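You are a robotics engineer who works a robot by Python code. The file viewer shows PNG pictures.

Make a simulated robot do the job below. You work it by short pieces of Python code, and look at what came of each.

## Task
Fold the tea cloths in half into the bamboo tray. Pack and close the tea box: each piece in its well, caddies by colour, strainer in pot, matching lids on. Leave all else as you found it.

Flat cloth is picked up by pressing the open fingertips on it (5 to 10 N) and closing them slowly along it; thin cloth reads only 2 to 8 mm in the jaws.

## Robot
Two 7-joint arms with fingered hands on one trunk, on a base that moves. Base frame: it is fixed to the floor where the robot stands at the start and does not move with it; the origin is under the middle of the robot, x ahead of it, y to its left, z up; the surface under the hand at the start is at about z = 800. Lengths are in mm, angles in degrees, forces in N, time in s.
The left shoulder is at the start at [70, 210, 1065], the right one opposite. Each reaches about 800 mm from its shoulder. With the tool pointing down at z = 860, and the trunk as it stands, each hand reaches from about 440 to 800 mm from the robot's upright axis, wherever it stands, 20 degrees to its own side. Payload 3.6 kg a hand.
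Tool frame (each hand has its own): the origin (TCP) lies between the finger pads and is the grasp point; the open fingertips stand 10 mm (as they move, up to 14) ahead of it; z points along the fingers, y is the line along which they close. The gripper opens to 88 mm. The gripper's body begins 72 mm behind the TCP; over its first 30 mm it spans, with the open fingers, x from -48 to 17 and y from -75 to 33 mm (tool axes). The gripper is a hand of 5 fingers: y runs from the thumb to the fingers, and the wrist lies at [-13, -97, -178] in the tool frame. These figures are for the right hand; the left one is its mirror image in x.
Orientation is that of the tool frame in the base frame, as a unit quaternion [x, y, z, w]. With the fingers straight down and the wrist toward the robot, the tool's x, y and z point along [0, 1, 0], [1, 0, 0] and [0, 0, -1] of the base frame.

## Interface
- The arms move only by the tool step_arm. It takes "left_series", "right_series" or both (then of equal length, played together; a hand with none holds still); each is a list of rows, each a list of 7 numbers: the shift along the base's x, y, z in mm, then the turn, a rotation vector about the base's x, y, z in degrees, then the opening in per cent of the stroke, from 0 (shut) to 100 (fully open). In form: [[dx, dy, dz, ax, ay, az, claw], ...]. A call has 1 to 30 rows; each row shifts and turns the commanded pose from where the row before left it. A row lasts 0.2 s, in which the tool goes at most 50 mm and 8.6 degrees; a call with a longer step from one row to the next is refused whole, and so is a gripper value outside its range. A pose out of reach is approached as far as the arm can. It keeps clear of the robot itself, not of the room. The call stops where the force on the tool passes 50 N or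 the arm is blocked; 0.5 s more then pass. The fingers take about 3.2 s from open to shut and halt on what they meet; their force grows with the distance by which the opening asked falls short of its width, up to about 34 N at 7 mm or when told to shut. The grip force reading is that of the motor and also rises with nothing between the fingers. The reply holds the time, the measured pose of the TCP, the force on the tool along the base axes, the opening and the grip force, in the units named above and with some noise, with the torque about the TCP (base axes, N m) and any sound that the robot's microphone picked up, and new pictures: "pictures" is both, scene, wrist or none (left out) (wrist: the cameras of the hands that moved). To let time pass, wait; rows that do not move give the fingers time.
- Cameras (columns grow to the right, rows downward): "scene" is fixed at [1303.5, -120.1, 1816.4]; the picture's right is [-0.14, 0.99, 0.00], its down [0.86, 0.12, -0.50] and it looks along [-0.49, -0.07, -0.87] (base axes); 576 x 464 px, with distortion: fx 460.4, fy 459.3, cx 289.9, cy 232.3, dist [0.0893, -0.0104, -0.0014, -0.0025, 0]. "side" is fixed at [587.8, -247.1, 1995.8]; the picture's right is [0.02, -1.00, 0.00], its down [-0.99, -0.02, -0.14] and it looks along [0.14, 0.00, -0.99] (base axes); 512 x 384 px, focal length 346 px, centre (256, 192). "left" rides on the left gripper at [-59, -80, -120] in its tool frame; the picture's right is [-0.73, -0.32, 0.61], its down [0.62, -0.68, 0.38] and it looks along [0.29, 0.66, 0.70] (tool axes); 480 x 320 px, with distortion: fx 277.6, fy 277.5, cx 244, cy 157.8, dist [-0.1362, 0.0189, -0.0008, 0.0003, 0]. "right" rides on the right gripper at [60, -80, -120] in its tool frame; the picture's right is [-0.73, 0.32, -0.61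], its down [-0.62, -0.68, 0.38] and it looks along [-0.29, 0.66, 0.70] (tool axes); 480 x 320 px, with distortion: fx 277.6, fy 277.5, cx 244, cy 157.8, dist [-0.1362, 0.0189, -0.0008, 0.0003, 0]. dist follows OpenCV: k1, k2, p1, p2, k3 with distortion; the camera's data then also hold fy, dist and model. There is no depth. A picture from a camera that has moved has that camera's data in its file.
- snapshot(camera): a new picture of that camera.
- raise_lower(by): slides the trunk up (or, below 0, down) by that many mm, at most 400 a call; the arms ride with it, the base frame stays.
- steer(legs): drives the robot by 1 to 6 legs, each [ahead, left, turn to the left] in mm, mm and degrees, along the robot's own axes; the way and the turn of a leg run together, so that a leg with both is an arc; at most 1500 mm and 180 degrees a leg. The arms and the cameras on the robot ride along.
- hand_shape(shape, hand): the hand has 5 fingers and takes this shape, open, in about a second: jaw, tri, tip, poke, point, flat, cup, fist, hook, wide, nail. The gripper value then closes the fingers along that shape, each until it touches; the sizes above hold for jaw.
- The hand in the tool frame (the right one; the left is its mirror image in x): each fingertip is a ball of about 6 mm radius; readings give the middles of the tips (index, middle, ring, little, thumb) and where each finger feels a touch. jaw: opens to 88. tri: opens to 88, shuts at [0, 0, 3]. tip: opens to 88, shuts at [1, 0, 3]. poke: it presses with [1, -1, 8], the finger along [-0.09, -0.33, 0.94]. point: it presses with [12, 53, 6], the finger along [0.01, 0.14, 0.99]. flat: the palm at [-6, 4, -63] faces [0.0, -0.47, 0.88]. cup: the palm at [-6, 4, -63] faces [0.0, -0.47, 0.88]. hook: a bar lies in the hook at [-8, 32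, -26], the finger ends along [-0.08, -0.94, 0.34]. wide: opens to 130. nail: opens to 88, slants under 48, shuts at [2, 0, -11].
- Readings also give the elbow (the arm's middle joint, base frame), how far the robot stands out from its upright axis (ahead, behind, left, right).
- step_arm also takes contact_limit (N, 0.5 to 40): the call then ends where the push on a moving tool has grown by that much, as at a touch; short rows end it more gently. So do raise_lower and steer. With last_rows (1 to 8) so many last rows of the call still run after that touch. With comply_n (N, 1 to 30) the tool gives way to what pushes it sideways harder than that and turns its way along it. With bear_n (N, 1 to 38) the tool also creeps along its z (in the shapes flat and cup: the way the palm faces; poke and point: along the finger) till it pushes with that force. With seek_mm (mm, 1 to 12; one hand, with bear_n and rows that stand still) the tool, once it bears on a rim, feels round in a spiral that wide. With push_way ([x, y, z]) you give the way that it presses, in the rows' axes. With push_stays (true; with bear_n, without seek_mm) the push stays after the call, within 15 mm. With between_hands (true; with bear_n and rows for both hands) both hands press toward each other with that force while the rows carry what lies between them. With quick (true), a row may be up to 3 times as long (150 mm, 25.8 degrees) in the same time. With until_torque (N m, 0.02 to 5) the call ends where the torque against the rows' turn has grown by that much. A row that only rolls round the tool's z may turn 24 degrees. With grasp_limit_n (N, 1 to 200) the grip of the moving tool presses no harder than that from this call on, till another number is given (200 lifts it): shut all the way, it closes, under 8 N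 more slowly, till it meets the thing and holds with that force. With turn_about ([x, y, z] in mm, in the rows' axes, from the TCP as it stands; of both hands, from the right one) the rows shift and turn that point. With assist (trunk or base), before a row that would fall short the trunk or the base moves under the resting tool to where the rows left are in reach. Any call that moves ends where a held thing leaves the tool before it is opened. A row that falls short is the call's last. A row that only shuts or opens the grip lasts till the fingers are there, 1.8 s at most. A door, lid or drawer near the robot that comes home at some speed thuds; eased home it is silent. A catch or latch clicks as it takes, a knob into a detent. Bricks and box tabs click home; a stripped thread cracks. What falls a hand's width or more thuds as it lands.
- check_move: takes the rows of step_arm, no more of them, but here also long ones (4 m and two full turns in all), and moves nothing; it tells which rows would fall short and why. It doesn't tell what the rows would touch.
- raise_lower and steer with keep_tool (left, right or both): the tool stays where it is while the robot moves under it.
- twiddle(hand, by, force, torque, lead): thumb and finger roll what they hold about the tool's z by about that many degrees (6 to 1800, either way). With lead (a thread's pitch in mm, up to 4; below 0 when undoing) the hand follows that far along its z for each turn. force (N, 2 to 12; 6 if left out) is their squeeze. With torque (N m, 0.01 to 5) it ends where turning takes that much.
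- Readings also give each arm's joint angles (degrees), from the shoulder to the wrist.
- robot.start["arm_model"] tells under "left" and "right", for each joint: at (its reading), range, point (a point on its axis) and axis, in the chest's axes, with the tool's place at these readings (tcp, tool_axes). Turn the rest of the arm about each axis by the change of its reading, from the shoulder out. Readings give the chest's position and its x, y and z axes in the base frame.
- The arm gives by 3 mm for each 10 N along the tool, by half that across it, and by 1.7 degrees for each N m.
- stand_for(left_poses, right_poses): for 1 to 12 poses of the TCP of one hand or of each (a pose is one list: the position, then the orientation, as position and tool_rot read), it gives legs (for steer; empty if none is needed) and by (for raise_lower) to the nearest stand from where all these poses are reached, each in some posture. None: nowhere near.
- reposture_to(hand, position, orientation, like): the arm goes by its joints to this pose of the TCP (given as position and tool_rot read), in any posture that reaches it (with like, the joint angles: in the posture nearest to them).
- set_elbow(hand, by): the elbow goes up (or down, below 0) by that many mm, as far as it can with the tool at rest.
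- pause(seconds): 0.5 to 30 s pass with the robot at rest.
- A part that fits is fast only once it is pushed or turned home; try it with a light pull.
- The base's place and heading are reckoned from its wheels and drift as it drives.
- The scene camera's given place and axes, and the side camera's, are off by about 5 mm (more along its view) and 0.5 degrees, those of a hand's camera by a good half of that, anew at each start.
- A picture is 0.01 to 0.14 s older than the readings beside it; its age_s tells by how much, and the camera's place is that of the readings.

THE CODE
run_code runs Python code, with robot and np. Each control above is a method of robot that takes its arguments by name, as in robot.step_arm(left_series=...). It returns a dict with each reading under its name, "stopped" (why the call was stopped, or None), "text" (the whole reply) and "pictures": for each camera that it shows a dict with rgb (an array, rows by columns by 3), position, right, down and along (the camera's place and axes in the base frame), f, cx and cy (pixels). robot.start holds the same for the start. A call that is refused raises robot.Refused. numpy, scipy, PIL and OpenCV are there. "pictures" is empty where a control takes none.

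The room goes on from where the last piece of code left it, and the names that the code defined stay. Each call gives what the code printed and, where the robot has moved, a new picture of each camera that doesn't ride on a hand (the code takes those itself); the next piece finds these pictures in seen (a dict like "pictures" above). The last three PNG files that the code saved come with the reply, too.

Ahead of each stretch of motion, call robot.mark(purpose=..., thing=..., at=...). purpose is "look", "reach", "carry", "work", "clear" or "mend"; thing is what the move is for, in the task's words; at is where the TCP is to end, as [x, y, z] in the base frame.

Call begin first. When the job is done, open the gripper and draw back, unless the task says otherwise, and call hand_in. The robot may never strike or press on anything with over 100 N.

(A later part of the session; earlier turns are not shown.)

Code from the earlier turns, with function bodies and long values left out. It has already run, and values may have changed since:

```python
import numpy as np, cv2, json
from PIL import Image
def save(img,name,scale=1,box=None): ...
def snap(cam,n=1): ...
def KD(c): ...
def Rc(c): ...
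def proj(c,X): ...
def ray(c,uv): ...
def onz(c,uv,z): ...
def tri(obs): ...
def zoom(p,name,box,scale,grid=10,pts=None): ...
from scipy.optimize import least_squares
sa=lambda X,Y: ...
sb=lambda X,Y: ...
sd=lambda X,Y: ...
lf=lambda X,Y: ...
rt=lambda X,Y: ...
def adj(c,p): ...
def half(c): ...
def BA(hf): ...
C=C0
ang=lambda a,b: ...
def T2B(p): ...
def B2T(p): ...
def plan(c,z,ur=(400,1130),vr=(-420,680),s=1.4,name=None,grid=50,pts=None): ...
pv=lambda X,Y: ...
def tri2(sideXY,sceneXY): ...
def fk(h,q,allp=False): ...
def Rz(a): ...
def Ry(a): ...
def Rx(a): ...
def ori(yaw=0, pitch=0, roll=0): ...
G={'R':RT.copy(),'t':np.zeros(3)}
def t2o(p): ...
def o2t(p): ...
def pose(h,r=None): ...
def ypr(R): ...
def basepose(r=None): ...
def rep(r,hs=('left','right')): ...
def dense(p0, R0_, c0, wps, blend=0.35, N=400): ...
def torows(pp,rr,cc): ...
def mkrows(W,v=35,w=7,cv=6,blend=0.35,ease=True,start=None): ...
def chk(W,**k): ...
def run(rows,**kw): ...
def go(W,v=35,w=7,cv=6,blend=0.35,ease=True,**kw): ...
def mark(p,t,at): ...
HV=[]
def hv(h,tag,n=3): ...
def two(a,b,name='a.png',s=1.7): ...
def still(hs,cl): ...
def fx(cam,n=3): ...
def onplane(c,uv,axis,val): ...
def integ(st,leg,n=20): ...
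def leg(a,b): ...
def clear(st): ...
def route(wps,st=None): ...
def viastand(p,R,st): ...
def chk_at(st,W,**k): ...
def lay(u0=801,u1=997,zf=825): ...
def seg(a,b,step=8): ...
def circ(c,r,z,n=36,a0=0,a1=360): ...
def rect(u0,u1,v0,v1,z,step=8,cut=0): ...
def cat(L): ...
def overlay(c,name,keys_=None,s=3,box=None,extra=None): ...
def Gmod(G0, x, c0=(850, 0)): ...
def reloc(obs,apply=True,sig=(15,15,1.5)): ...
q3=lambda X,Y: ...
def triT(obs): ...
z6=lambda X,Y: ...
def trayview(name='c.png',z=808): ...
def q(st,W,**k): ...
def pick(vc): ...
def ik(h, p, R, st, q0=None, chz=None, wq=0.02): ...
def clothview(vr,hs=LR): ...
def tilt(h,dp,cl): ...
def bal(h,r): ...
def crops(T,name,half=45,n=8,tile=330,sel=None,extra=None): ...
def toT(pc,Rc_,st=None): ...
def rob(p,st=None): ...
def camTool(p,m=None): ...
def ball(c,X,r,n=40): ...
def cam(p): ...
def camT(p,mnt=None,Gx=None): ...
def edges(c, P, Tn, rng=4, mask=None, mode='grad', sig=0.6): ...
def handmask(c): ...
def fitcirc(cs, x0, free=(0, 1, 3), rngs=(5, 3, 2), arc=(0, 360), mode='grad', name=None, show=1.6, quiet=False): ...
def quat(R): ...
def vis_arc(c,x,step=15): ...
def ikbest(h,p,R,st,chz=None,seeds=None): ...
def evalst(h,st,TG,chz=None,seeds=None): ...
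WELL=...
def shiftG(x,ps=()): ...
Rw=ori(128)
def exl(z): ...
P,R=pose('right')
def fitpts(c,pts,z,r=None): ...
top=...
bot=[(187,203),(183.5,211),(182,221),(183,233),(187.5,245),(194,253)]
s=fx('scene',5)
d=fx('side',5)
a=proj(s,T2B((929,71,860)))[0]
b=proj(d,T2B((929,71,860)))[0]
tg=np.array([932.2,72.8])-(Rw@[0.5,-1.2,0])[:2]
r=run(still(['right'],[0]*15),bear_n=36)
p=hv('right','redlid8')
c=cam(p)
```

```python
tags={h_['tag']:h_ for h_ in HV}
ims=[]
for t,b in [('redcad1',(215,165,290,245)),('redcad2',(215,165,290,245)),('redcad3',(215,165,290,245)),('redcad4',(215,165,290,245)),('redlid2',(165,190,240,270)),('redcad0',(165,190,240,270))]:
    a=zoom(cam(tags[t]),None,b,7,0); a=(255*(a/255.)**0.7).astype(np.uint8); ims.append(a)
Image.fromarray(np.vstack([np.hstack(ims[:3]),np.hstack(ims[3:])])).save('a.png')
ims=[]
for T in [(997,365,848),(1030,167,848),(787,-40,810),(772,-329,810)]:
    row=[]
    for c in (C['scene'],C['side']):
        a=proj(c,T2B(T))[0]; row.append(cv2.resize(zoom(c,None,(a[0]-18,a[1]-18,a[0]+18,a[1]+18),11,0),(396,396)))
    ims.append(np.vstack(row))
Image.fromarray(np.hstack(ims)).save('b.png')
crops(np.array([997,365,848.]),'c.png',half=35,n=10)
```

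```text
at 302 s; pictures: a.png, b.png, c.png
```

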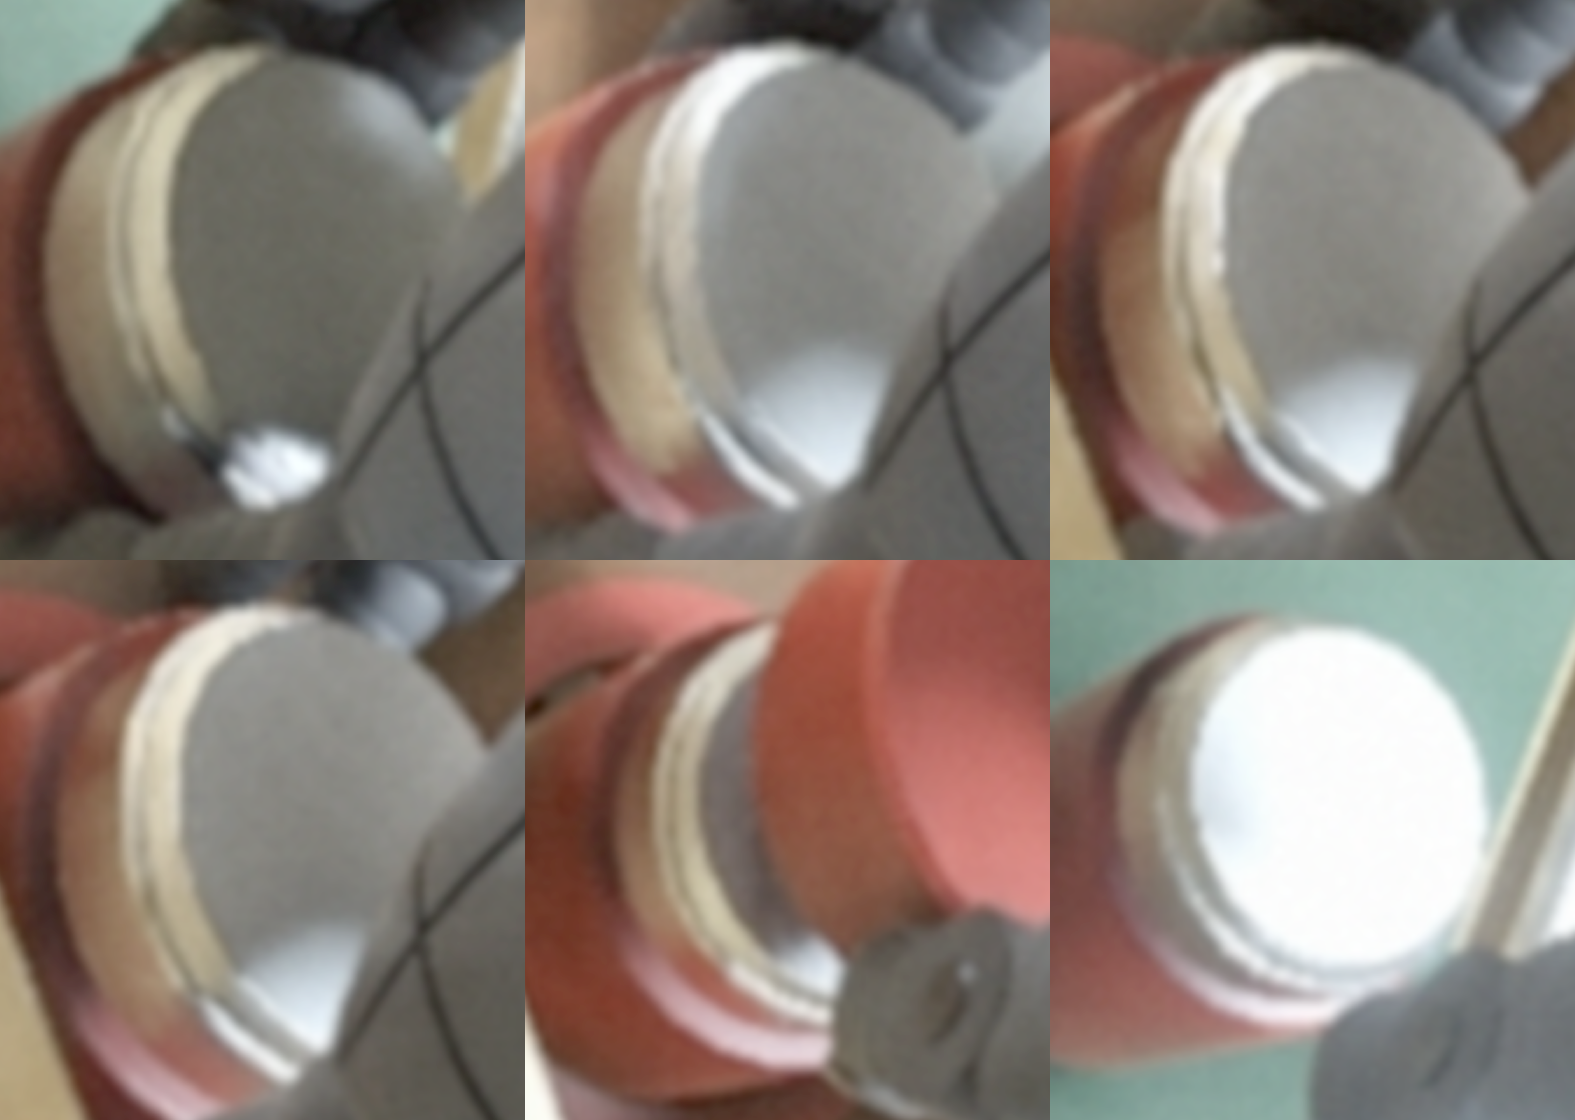

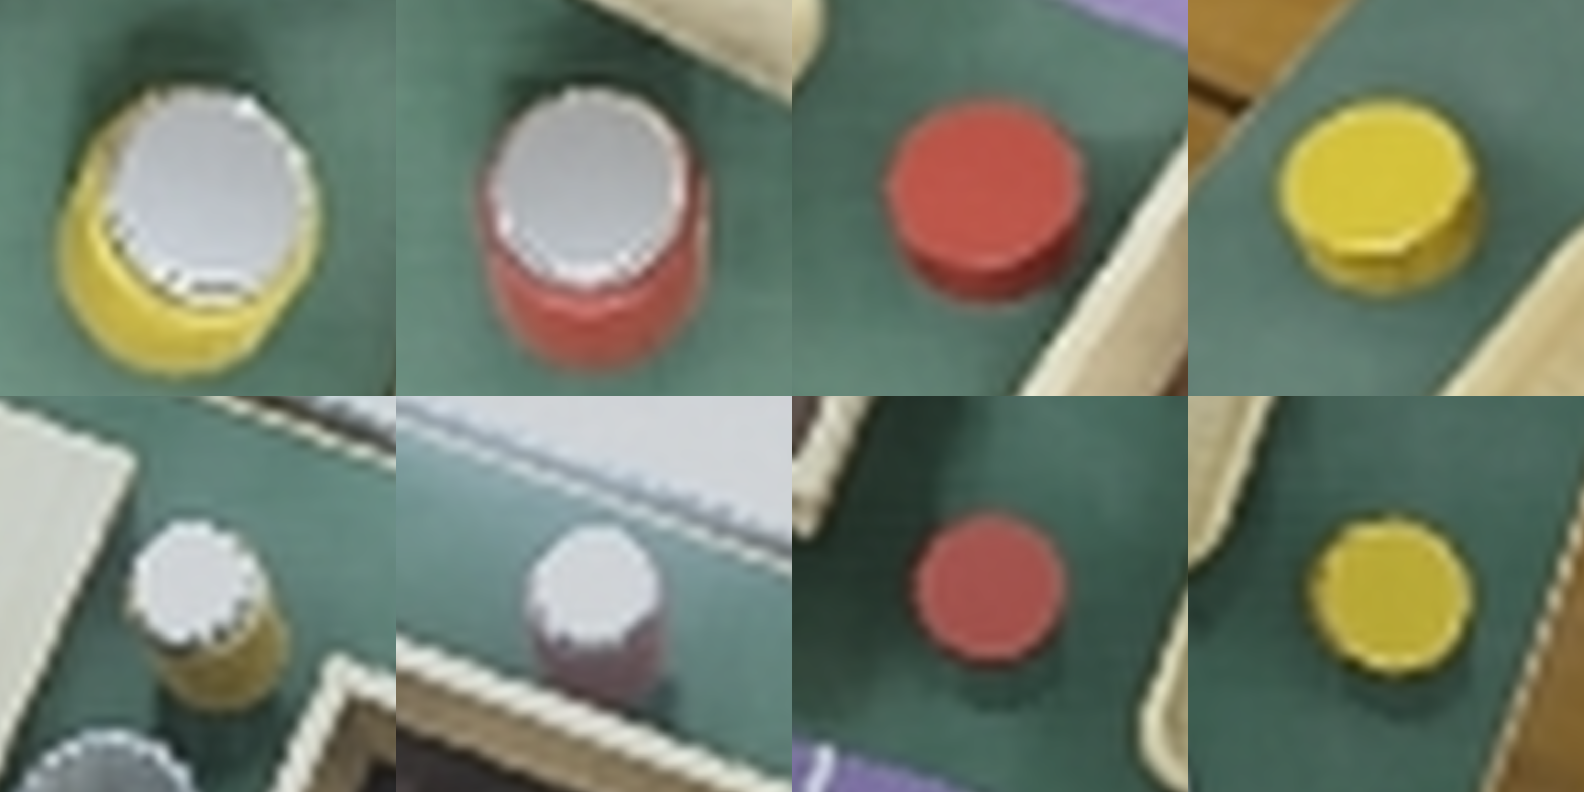

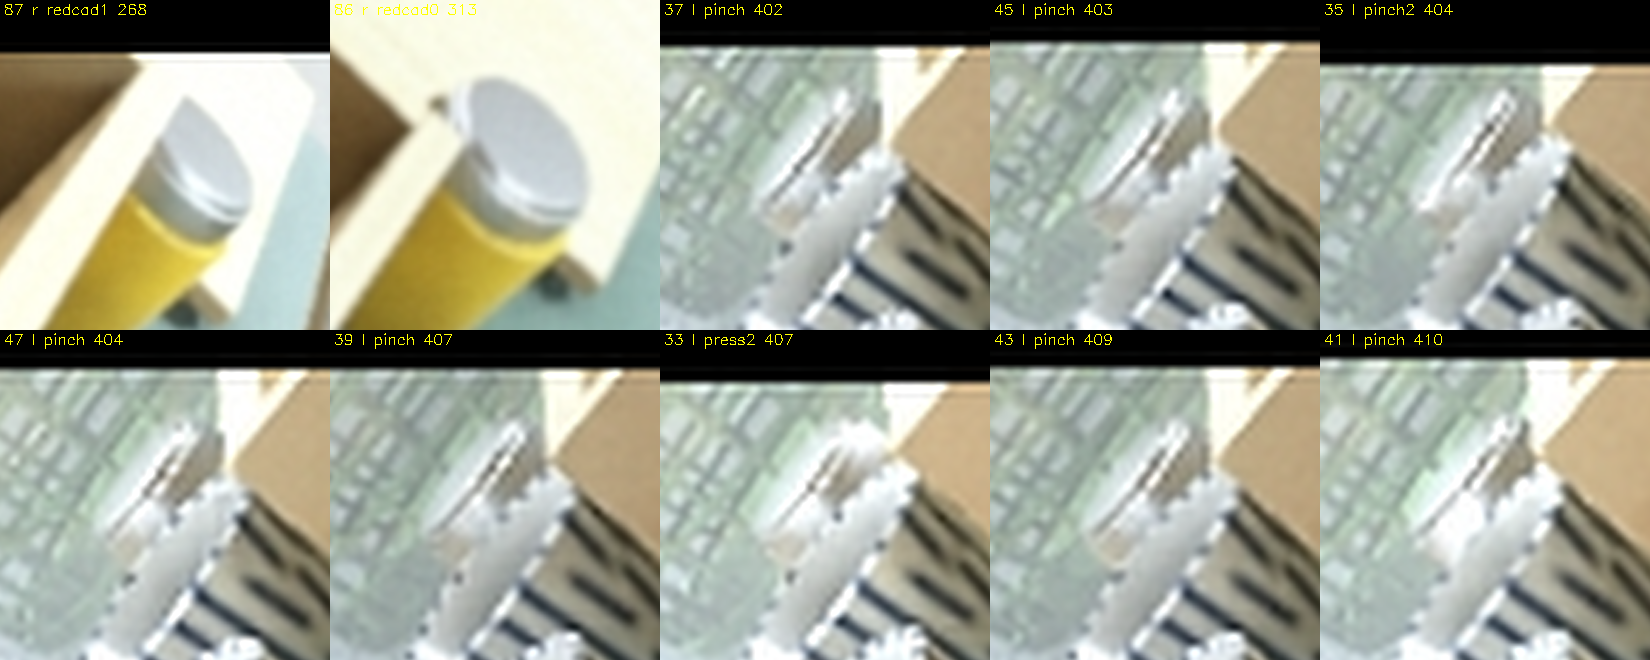

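```python
mark('work','red lid',(*tg,878))
r=run({'right':[[0,0,-1.2,0,0,0,0]]*2+[[0,0,0,0,0,0,0]]*3})
p=hv('right','redlid9'); c=cam(p); print(r['right_fingertips'])
Image.fromarray(np.hstack([zoom(c,None,(150,150,290,280),5,10),zoom(c,None,(150,150,290,280),5,10,proj(c,T2B(exl(871))))])).save('a.png')
```

```text
t 302.6 stopped None base [ 919.7 -727.2  157.5] chest z 1066.6
  right [929.8  71.4 879.4] ypr [127.5   1.3   0.6] F [-2.6  1.4 40.9] M [-0.14, 0.04, -0.01] w 0.0 gf 12.1 q [ 82. 110. -90.  73. 102. -47. -10.]
  * left_mean force [0.25, -0.09, -0.22]
  * right_mean force [-1.59, 2.13, 40.21]
  * right_touch [[3.4, -1.1, 4.8], None, None, None, [-0.2, -0.2, 1.7]]
  * right joints allow a turn about the tool's z of [80.0, -50.0]
[[5.4, -3.2, 2.2], [-10.8, -2.0, 1.3], [-20.9, -4.3, -55.1], [-30.5, -4.9, -58.7], [-0.5, 1.4, 0.1]]
at 303 s; pictures: scene, side, a.png
```

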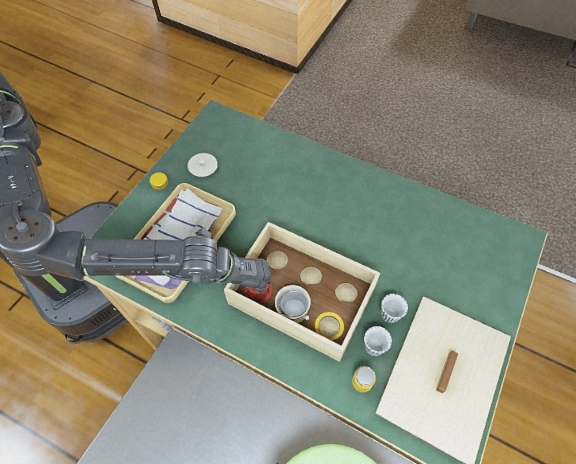

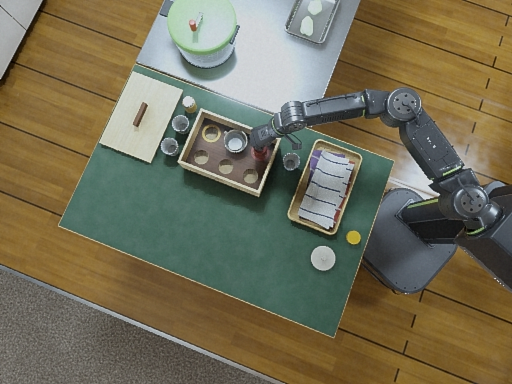

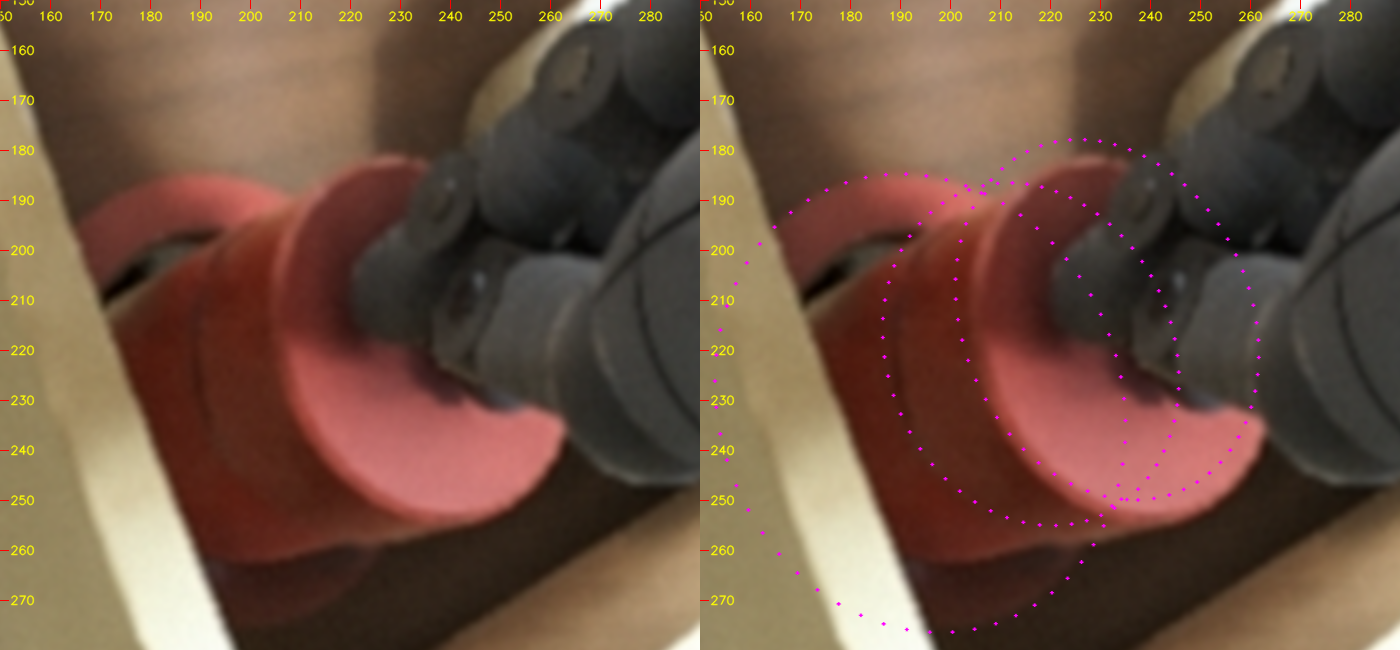

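```python
mark('work','red lid',(930,75,866))
r=run({'right':[[0,0,8,0,0,0,0],[0,0,8,0,0,0,0],[0,0,7,0,0,0,0]]})
r=run(still(['right'],[62,62]))
p=hv('right','redlid10'); c=cam(p)
Image.fromarray(np.hstack([zoom(c,None,(150,160,280,280),6,10),zoom(c,None,(150,160,280,280),6,10,proj(c,T2B(exl(871))))])).save('a.png')
x=fitcirc(c,(932.6,73,871.5,22),free=(0,1),rngs=(3,2,2),arc=(0,360))
```

```text
t 304.0 stopped None base [ 919.7 -727.2  157.5] chest z 1066.4
  right [931.9  74.5 882.7] ypr [1.277e+02 1.000e-01 3.000e-01] F [-1.1  0.4 -0.6] M [-0.07, -0.1, -0.04] w 0.0 gf 3.9 q [ 82. 111. -87.  74. 100. -49. -10.]
  * right joints allow a turn about the tool's z of [70.0, -40.0]
t 305.6 stopped None base [ 919.7 -727.2  157.5] chest z 1066.4
  right [931.8  74.5 882.2] ypr [1.277e+02 1.000e-01 3.000e-01] F [-0.6  0.4 -0.3] M [-0.06, -0.03, -0.01] w 53.7 gf 0.0 q [ 82. 111. -87.  74. 100. -49. -10.]
  * left_mean force [-0.18, -0.22, -0.13]
  * right_mean force [-0.58, 0.75, -0.26]
  * right joints allow a turn about the tool's z of [70.0, -40.0]
circle [933.8  71.9 871.5  22. ] n 48 med 0.37
at 306 s; pictures: scene, side, a.png
```

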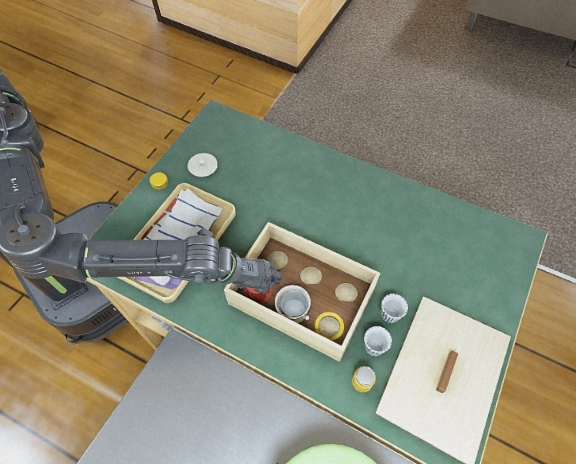

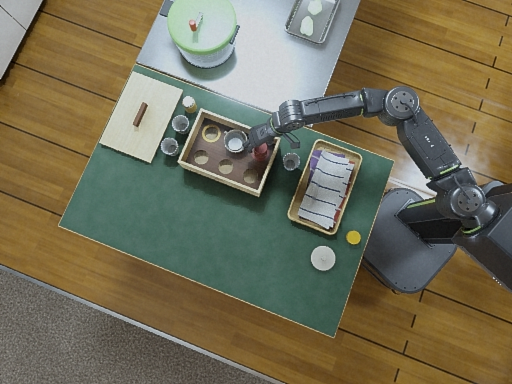

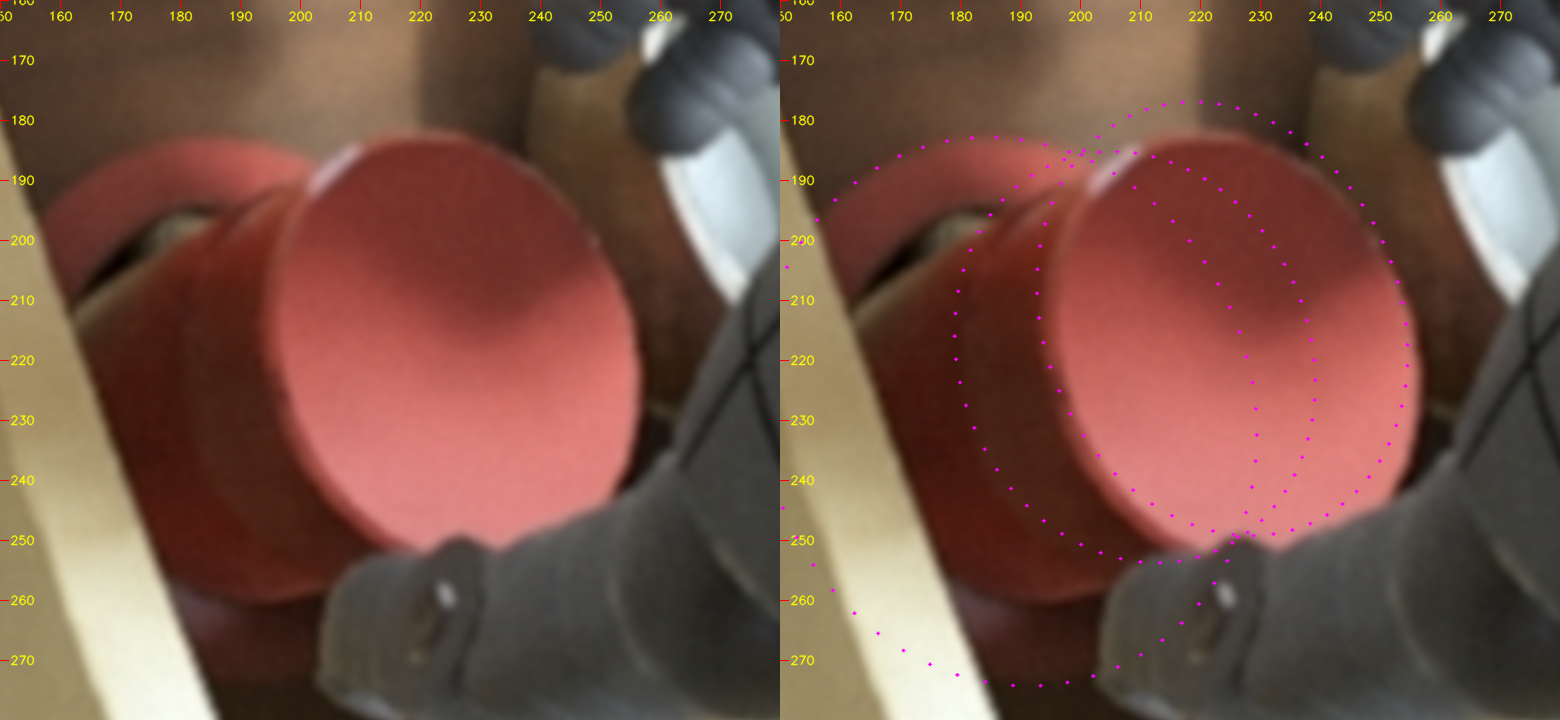

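```python
tg=np.array([933.5,72.0])-(Rw@[-0.8,-2.8,0])[:2]
mark('work','red lid',(*tg,876))
r=go({'right':[((*tg,876),Rw,62),((*tg,868),Rw,60)]},v=5,contact_limit=4)
r=run(still(['right'],[0,0]),grasp_limit_n=20)
p=hv('right','redlid11'); c0=cam(p); print(r['right_fingertips'])
r=run({'right':[[0,0,4,0,0,0,0]]*2+[[0,0,0,0,0,0,0]]*2})
p=hv('right','redlid12'); c=cam(p)
Image.fromarray(np.hstack([zoom(c0,None,(150,160,290,280),5,10),zoom(c,None,(150,160,290,280),5,10)])).save('a.png')
```

```text
t 307.0 stopped None base [ 919.7 -727.2  157.5] chest z 1066.4
  right [931.1  73.5 867.6] ypr [127.7  -0.   -0.2] F [-0.1  0.1  0. ] M [-0.01, -0.01, 0.01] w 53.0 gf 0.1 q [ 81. 110. -90.  74. 101. -46.  -9.]
  * right joints allow a turn about the tool's z of [80.0, -40.0]
t 308.8 stopped None base [ 919.7 -727.2  157.5] chest z 1066.4
  right [931.1  73.3 867.6] ypr [127.7  -0.   -0.2] F [0.  0.  0.2] M [-0.01, -0.01, 0.01] w 33.8 gf 20.3 q [ 81. 110. -90.  74. 101. -46.  -9.]
  * left_mean force [-0.22, -0.29, -0.06]
  * right_mean force [-0.17, 0.17, 0.14]
  * right_touch [[6.0, 20.1, 3.0], [-7.2, 21.4, 3.3], None, None, [-0.8, -22.0, 1.9]]
  * right joints allow a turn about the tool's z of [80.0, -40.0]
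[[6.6, 24.1, 3.1], [-6.1, 23.9, 2.6], [-20.4, -5.0, -52.0], [-30.1, -6.0, -57.5], [0.2, -25.7, 2.5]]
t 309.7 stopped None base [ 919.7 -727.2  157.5] chest z 1066.4
  right [931.3  73.7 875.6] ypr [127.6  -0.   -0.2] F [-0.6 -0.  -1.1] M [0.01, -0.01, -0.02] w 33.8 gf 20.9 q [ 81. 111. -88.  74. 100. -48.  -9.]
  * left_mean force [-0.23, -0.3, 0.02]
  * right_mean force [-0.07, 0.15, -1.27]
  * right_touch [[5.7, 21.0, 2.7], [-7.4, 21.3, 3.1], None, None, [-0.7, -22.7, 2.4]]
  * right joints allow a turn about the tool's z of [70.0, -40.0]
at 310 s; pictures: scene, side, a.png
```

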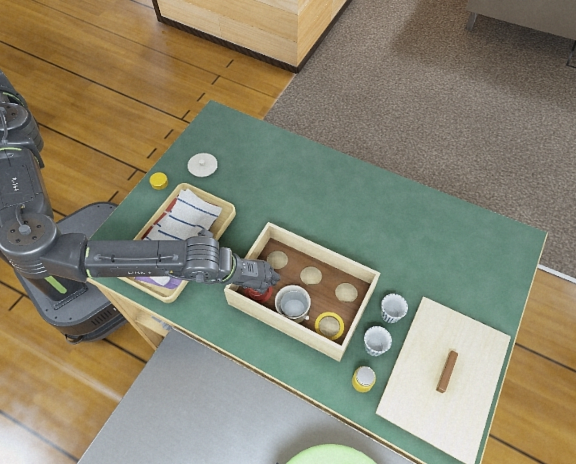

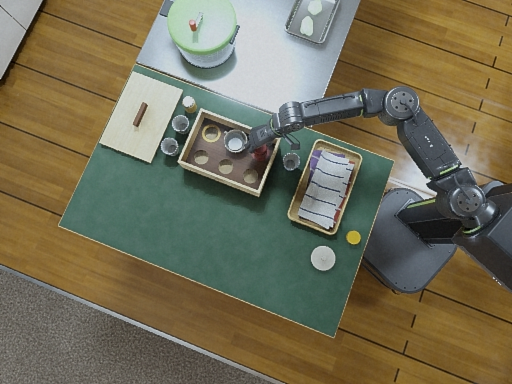

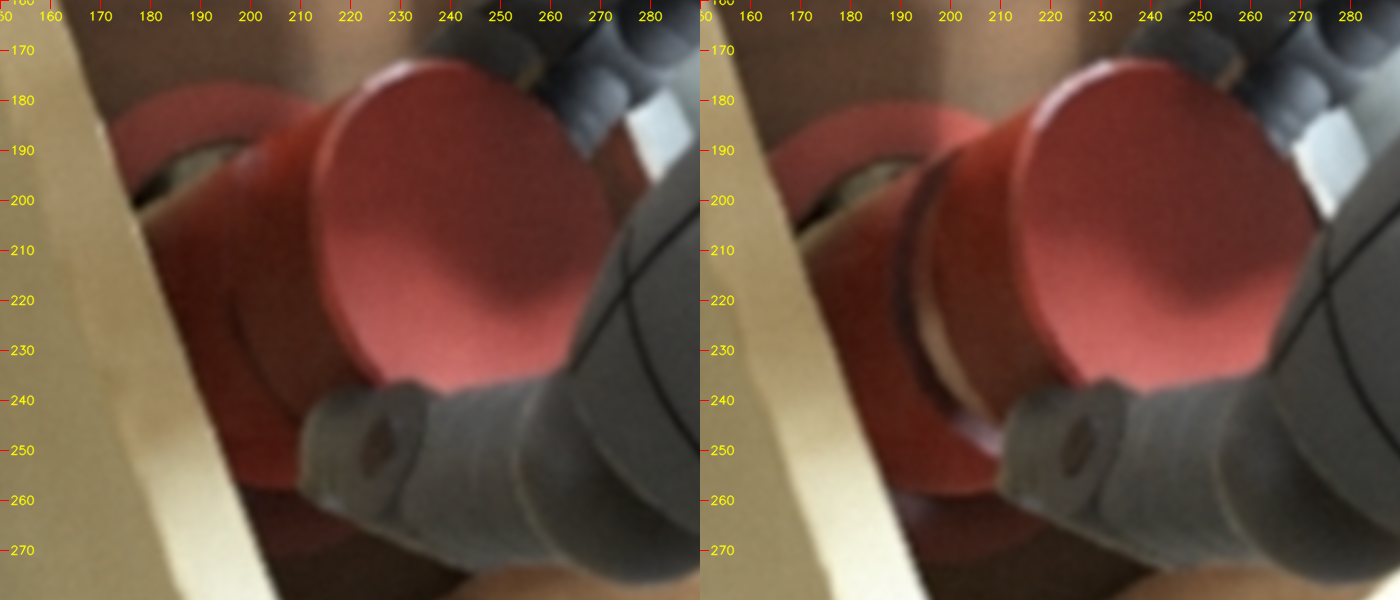

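```python
def unwrap(c,cen,r,zr,azr,s=14):
    az=np.radians(np.linspace(*azr,int((azr[1]-azr[0])*np.pi/180*r*s))); z=np.linspace(zr[1],zr[0],int((zr[1]-zr[0])*s))
    A,Z=np.meshgrid(az,z); X=np.stack([cen[0]+r*np.cos(A),cen[1]+r*np.sin(A),Z],-1).reshape(-1,3)
    uv=proj(c,T2B(X)).astype(np.float32).reshape(*A.shape,2)
    a=cv2.remap(np.ascontiguousarray(c['rgb']),uv[...,0],uv[...,1],cv2.INTER_CUBIC); a=(255*(a/255.)**0.6).astype(np.uint8)
    for zz in range(int(np.ceil(zr[0]/2))*2,int(zr[1]),2):
        y=int((zr[1]-zz)*s); cv2.line(a,(0,y),(12,y),(0,0,255),1); cv2.putText(a,str(zz),(14,y+4),0,0.4,(0,0,255),1); cv2.line(a,(a.shape[1]//2-4,y),(a.shape[1]//2+4,y),(0,0,255),1)
    return a
tags={h_['tag']:h_ for h_ in HV}
c1=cam(tags['redcad1']); cp=B2T(c1['position']); cen=np.array([1031.9,165.0]); az=np.degrees(np.arctan2(*(cp[:2]-cen)[::-1])); print(az)
A=unwrap(c1,cen,18.6,(832,862),(az-75,az+75)); B=unwrap(c1,cen,21.7,(832,862),(az-64.3,az+64.3))
c2=cam(tags['redlid11']); cp=B2T(c2['position']); cen2=np.array([932.2,72.7]); az2=np.degrees(np.arctan2(*(cp[:2]-cen2)[::-1]))
D=unwrap(c2,cen2,22,(844,874),(az2-63.4,az2+63.4)); E=unwrap(cam(tags['redlid12']),cen2,22,(844,874),(az2-63.4,az2+63.4))
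w_=min(x.shape[1] for x in (A,B,D,E))
Image.fromarray(np.vstack([np.hstack([A[:,:w_],B[:,:w_]]),np.hstack([D[:,:w_],E[:,:w_]])])).save('a.png')
```

```text
-129.35877284093252
at 310 s; pictures: a.png
```

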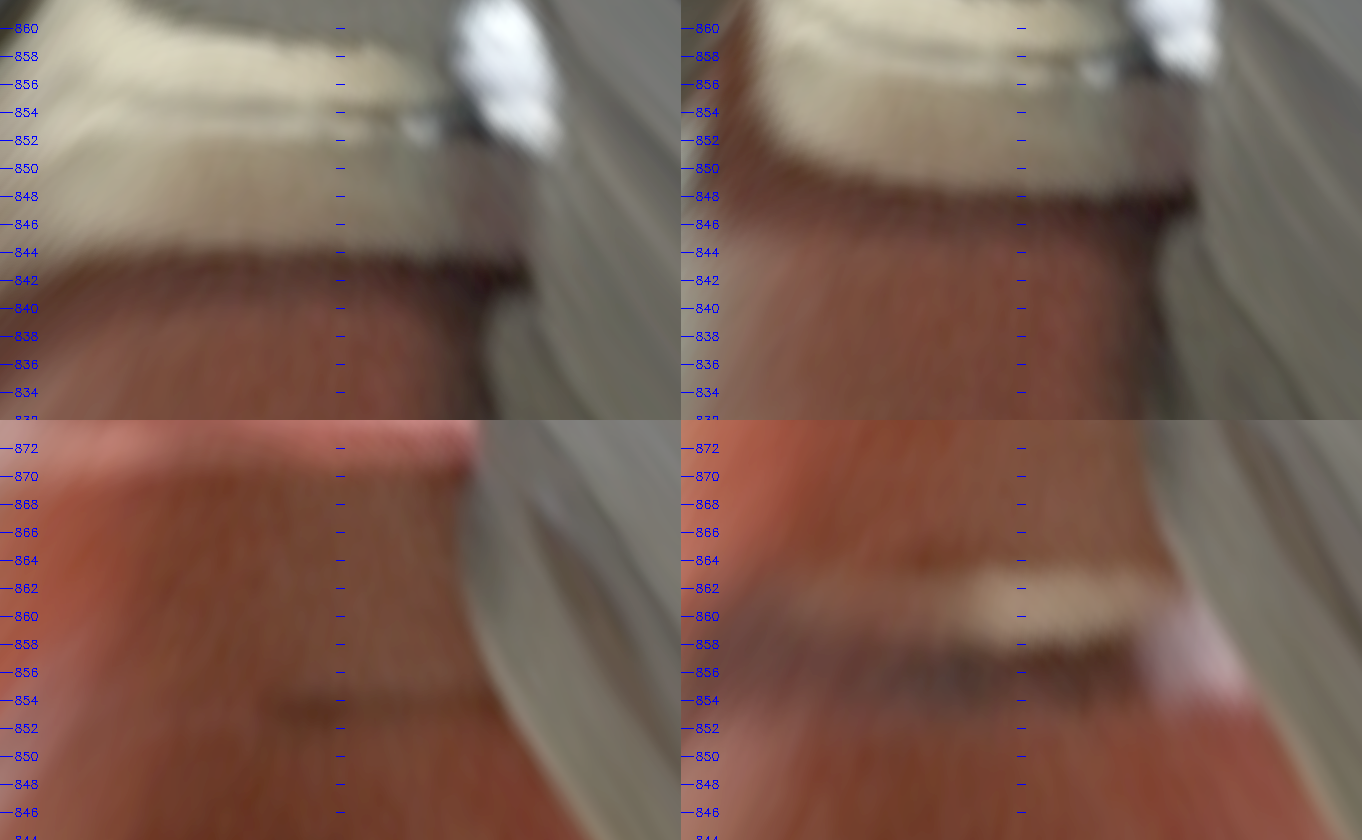

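```python
P,R=pose('right')
mark('mend','red lid',(P[0],P[1],897))
W={'right':[((P[0],P[1],890),ori(128),0),((930.5,72.5,897),ori(150),0)]}
r=go(W,v=8,w=7)
p=hv('right','redlid13'); c=cam(p); P,R=pose('right')
zb=P[2]-(867.6-854.2)
xb,i1=fitcirc(c,(P[0],P[1],zb,22.2),free=(0,1),rngs=(3,2),arc=(190,300),name='ret'); print(R.T@(xb[:3]-P))
xt,i2=fitcirc(c,(P[0],P[1],zb+17.2,22),free=(0,1),rngs=(3,2),arc=(170,300),name='ret'); print(R.T@(xt[:3]-P))
xs,i3=fitcirc(c,(930.5,71.5,852.7,21.7),free=(0,1),rngs=(3,2),arc=(200,350),name='ret')
xn,i4=fitcirc(c,(930.5,71.5,864.2,16.7),free=(0,1),rngs=(2,2),arc=(230,350),name='ret')
Image.fromarray(np.vstack([np.hstack(i1+i2),np.hstack(i3+i4)])).save('a.png'); print(r['right_fingertips'])
```

```text
t 311.5 stopped None base [ 919.7 -727.2  157.5] chest z 1066.4
  right [930.5  72.5 897. ] ypr [150.3  -0.4   0.2] F [-0.2  0.9 -0.2] M [-0.1, 0.02, 0.03] w 33.8 gf 20.3 q [ 88. 106. -87.  60. 115. -63. -44.]
  * right_touch [[6.2, 21.2, 2.9], [-7.8, 21.5, 3.3], None, None, [-0.3, -21.8, 1.9]]
  * right joints allow a turn about the tool's z of [90.0, -20.0]
circle [931.6  72.5 883.6  22.2] n 67 med 0.19
[-0.56370682 -0.86887381 13.40541246]
circle [930.2  73.3 900.8  22. ] n 45 med 0.47
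[-0.5522419   0.64426248 -3.80648084]
circle [931.3  73.  852.7  21.7] n 71 med 0.14
circle [930.6  71.3 864.2  16.7] n 29 med 0.22
[[6.6, 24.1, 3.1], [-6.1, 23.9, 2.6], [-21.2, -5.6, -54.0], [-31.5, -5.0, -58.4], [0.2, -25.7, 2.5]]
at 312 s; pictures: scene, side, a.png
```

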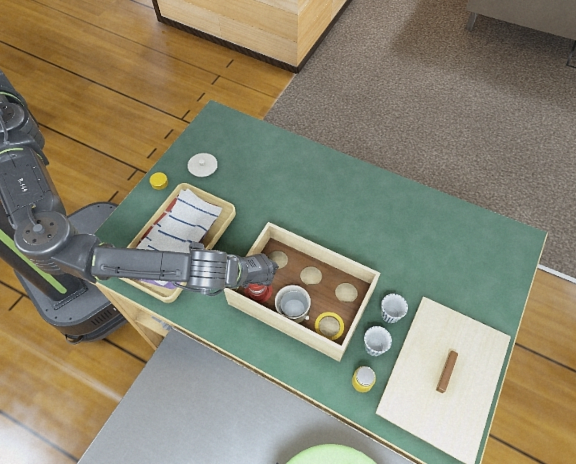

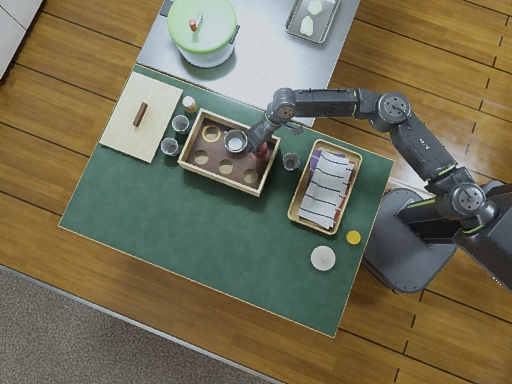

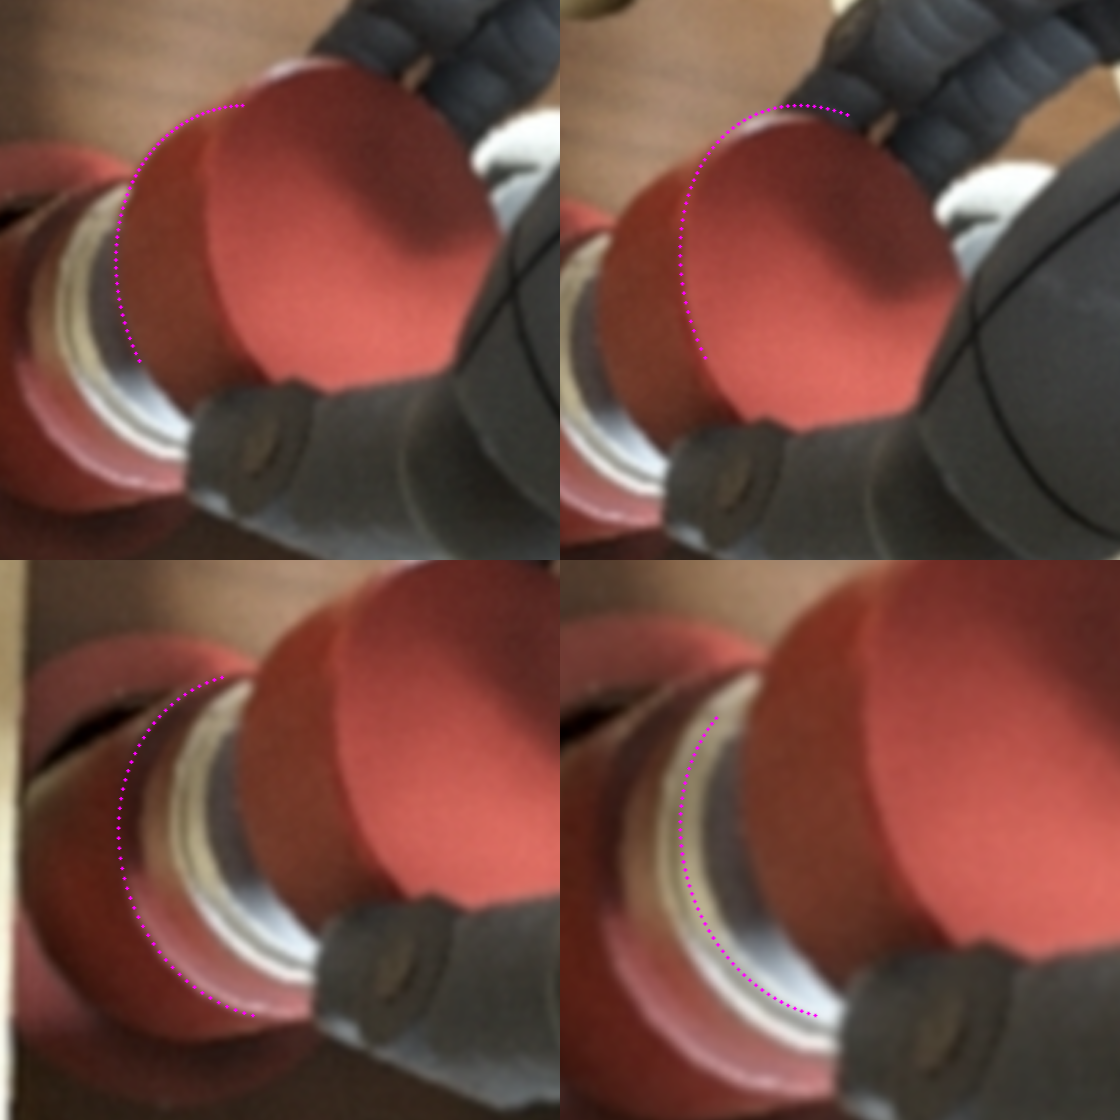

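```python
Rv=ori(150); tg=P[:2]+np.array([-0.3,0.5])
mark('work','red lid',(*tg,866))
r=go({'right':[((*tg,885),Rv,0),((*tg,862),Rv,0)]},v=4,contact_limit=5)
p=hv('right','redlid14'); c0=cam(p); P,R=pose('right')
ta=[float(x) for x in G['R']@(R@np.array([-0.3,-0.7,0]))]
r=run({'right':[[0,0,0,0,0,-3,0],[0,0,0,0,0,-6,0]]+[[0,0,0,0,0,-8,0]]*8+[[0,0,0,0,0,-6,0],[0,0,0,0,0,-3,0]]},bear_n=8,until_torque=0.35,turn_about=ta)
p=hv('right','redlid15'); c=cam(p)
Image.fromarray(np.hstack([zoom(c0,None,(150,160,290,280),5,10),zoom(c,None,(150,160,290,280),5,10)])).save('a.png'); print(r['right_fingertips'])
```

```text
t 314.3 stopped stopped in row 11 (right hand): the force on the tool changed by as much as was asked; the commanded pose now lies on the row's line, as far along as the tool got base [ 919.7 -727.2  157.5] chest z 1066.4
  right [929.8  72.9 867.2] ypr [150.1   0.3   0. ] F [-0.4  0.1  1.7] M [0.0, 0.0, 0.0] w 33.8 gf 19.8 q [ 88. 106. -94.  61. 119. -57. -47.]
  * right_touch [[6.3, 20.6, 3.2], [-7.9, 21.4, 3.2], None, None, [-0.3, -21.7, 1.8]]
  * right joints allow a turn about the tool's z of [100.0, -20.0]
  * stopped in row 11 (right hand) the force on the tool changed by as much as was asked; the commanded pose now lies on the row's line, as far along as the tool got
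t 317.2 stopped None base [ 919.7 -727.2  157.5] chest z 1066.5
  right [930.4  72.8 866.2] ypr [68.2  0.3  0.4] F [-0.   1.8  7.8] M [-0.22, 0.04, 0.01] w 34.0 gf 20.0 q [ 63. 105. -76.  84.  61. -67.  80.]
  * right_touch [[6.1, 19.6, 2.9], [-7.1, 20.0, 3.0], None, None, [-0.6, -22.2, 1.9]]
  * right joints allow a turn about the tool's z of [20.0, -110.0]
[[6.9, 23.4, 3.3], [-6.1, 23.9, 2.6], [-21.2, -5.6, -54.0], [-31.1, -5.3, -58.9], [-1.5, -25.4, 2.5]]
at 317 s; pictures: scene, side, a.png
```

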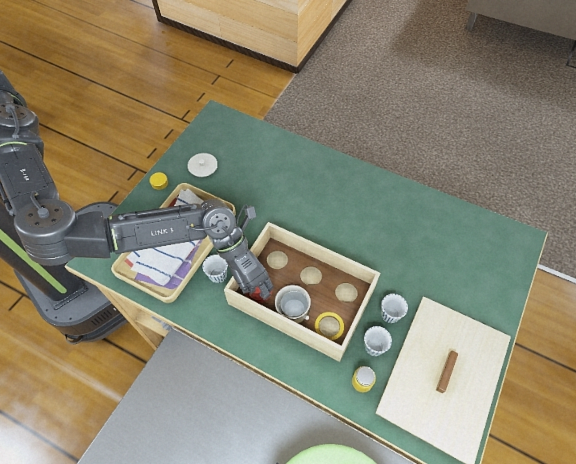

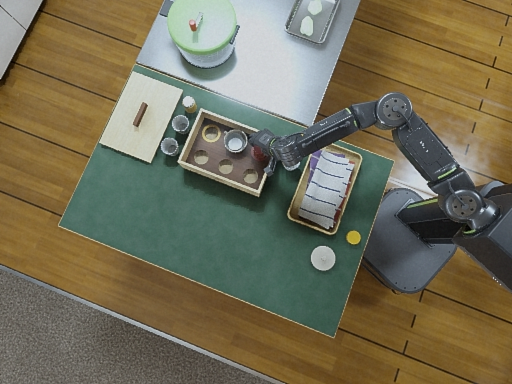

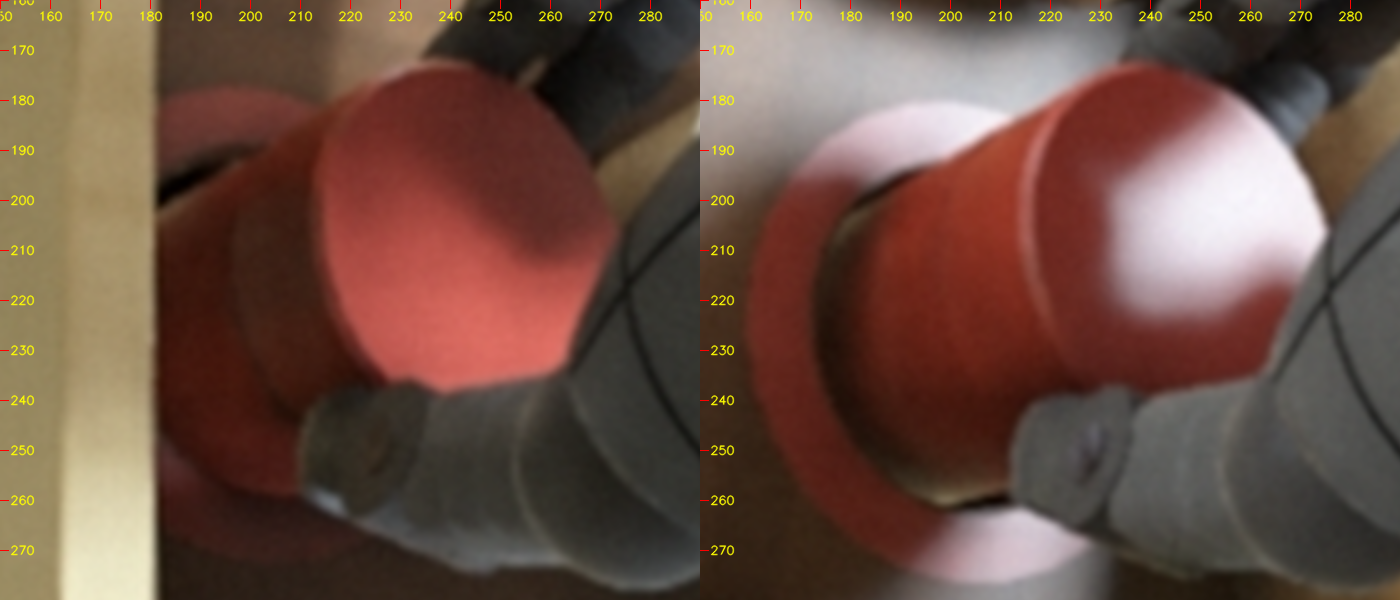

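```python
c0=c
mark('work','red lid',(*tg,874))
r=run({'right':[[0,0,4,0,0,0,0]]*3+[[0,0,0,0,0,0,0]]*3})
p=hv('right','redlid16'); c=cam(p)
Image.fromarray(np.hstack([zoom(c0,None,(150,160,290,290),5,10),zoom(c,None,(150,160,290,290),5,10)])).save('a.png'); print(r['right_fingertips'])
```

```text
t 318.5 stopped None base [ 919.7 -727.2  157.5] chest z 1066.4
  right [930.6  74.3 873.9] ypr [68.1  0.3  0.2] F [-0.2 -0.2 -0.9] M [0.05, -0.04, -0.03] w 33.2 gf 19.5 q [ 63. 105. -75.  84.  61. -69.  79.]
  * left_mean force [-0.1, -0.12, -0.06]
  * right_mean force [-0.02, 0.08, -0.77]
  * right_touch [[6.0, 19.8, 3.5], [-6.3, 19.0, 2.1], None, None, [-0.6, -23.3, 1.8]]
  * right joints allow a turn about the tool's z of [20.0, -100.0]
[[6.9, 23.4, 3.3], [-8.2, 23.5, 3.0], [-20.5, -2.6, -54.6], [-31.4, -4.4, -59.4], [0.9, -26.0, 2.4]]
at 319 s; pictures: scene, side, a.png
```

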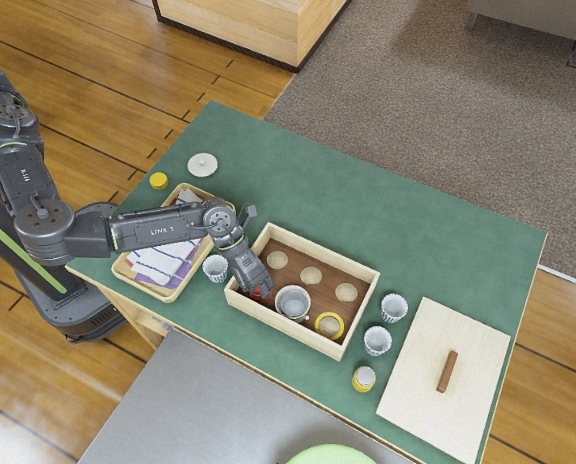

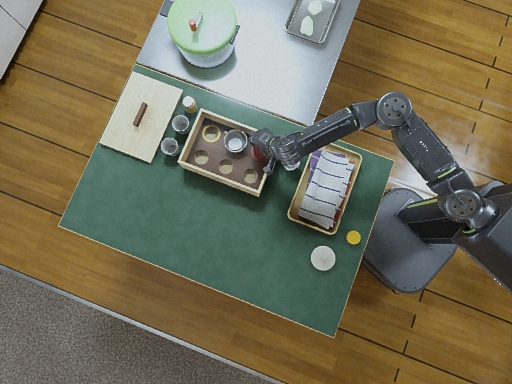

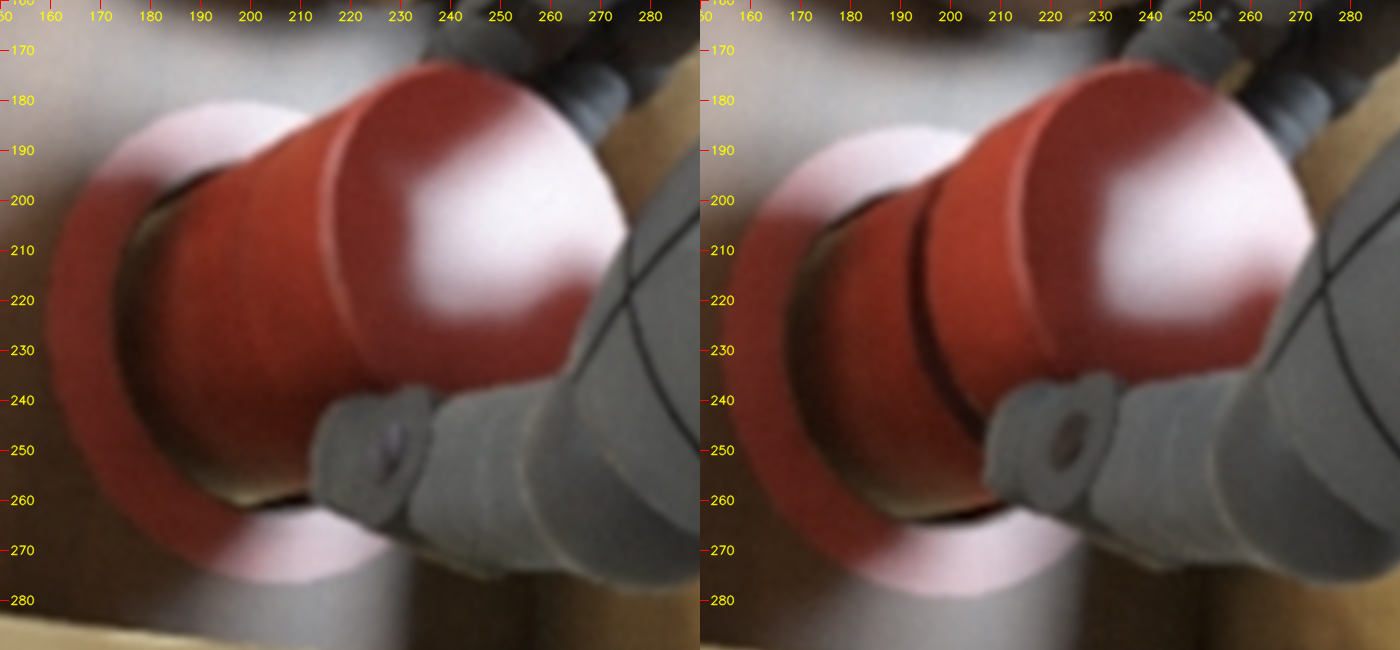

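```python
P,R=pose('right'); Rv=ori(80)
mark('mend','red lid',(P[0],P[1],899))
r=go({'right':[((P[0],P[1],886),ori(70),0),((930.5,73,899),Rv,0)]},v=8,w=7)
p=hv('right','redlid17'); c=cam(p); P,R=pose('right')
zb=P[2]-(867.6-854.2)
xb,i1=fitcirc(c,(P[0],P[1],zb,22.2),free=(0,1),rngs=(3,2),arc=(120,235),name='ret'); print(R.T@(xb[:3]-P))
xs,i3=fitcirc(c,(931,72.5,852.7,21.7),free=(0,1),rngs=(3,2),arc=(130,280),name='ret')
xn,i4=fitcirc(c,(xs[0],xs[1],864.2,16.7),free=(0,1),rngs=(1.5,1.5),arc=(160,280),name='ret')
xw,i2=fitcirc(c,(*WELL['red'],828,32.4),free=(0,1),rngs=(3,2),arc=(110,310),name='ret')
Image.fromarray(np.vstack([np.hstack(i1+i2),np.hstack(i3+i4)])).save('a.png'); print(r['right_fingertips'])
zoom(c,'b.png',(140,160,290,290),8,10)
```

```text
t 320.1 stopped None base [ 919.7 -727.2  157.5] chest z 1066.4
  right [930.5  72.7 898.9] ypr [79.9 -0.1 -0.4] F [-0.6  0.3 -0.8] M [-0.02, -0.07, -0.05] w 32.6 gf 20.2 q [ 64. 109. -73.  86.  65. -65.  64.]
  * right_touch [[7.4, 20.1, 3.5], [-7.9, 21.9, 2.9], None, None, [-0.7, -22.1, 1.4]]
  * right joints allow a turn about the tool's z of [20.0, -90.0]
circle [931.3  71.2 885.5  22.2] n 69 med 0.17
[-0.92925515 -1.24322201 13.40955726]
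circle [931.   72.9 852.7  21.7] n 72 med 0.22
circle [930.8  72.9 864.2  16.7] n 71 med 0.02
circle [929.   71.1 828.   32.4] n 72 med 0.23
[[8.3, 23.0, 2.5], [-8.6, 24.4, 3.8], [-20.5, -2.6, -54.6], [-31.4, -4.4, -59.4], [-1.3, -26.5, 1.8]]
at 320 s; pictures: scene, side, a.png, b.png
```

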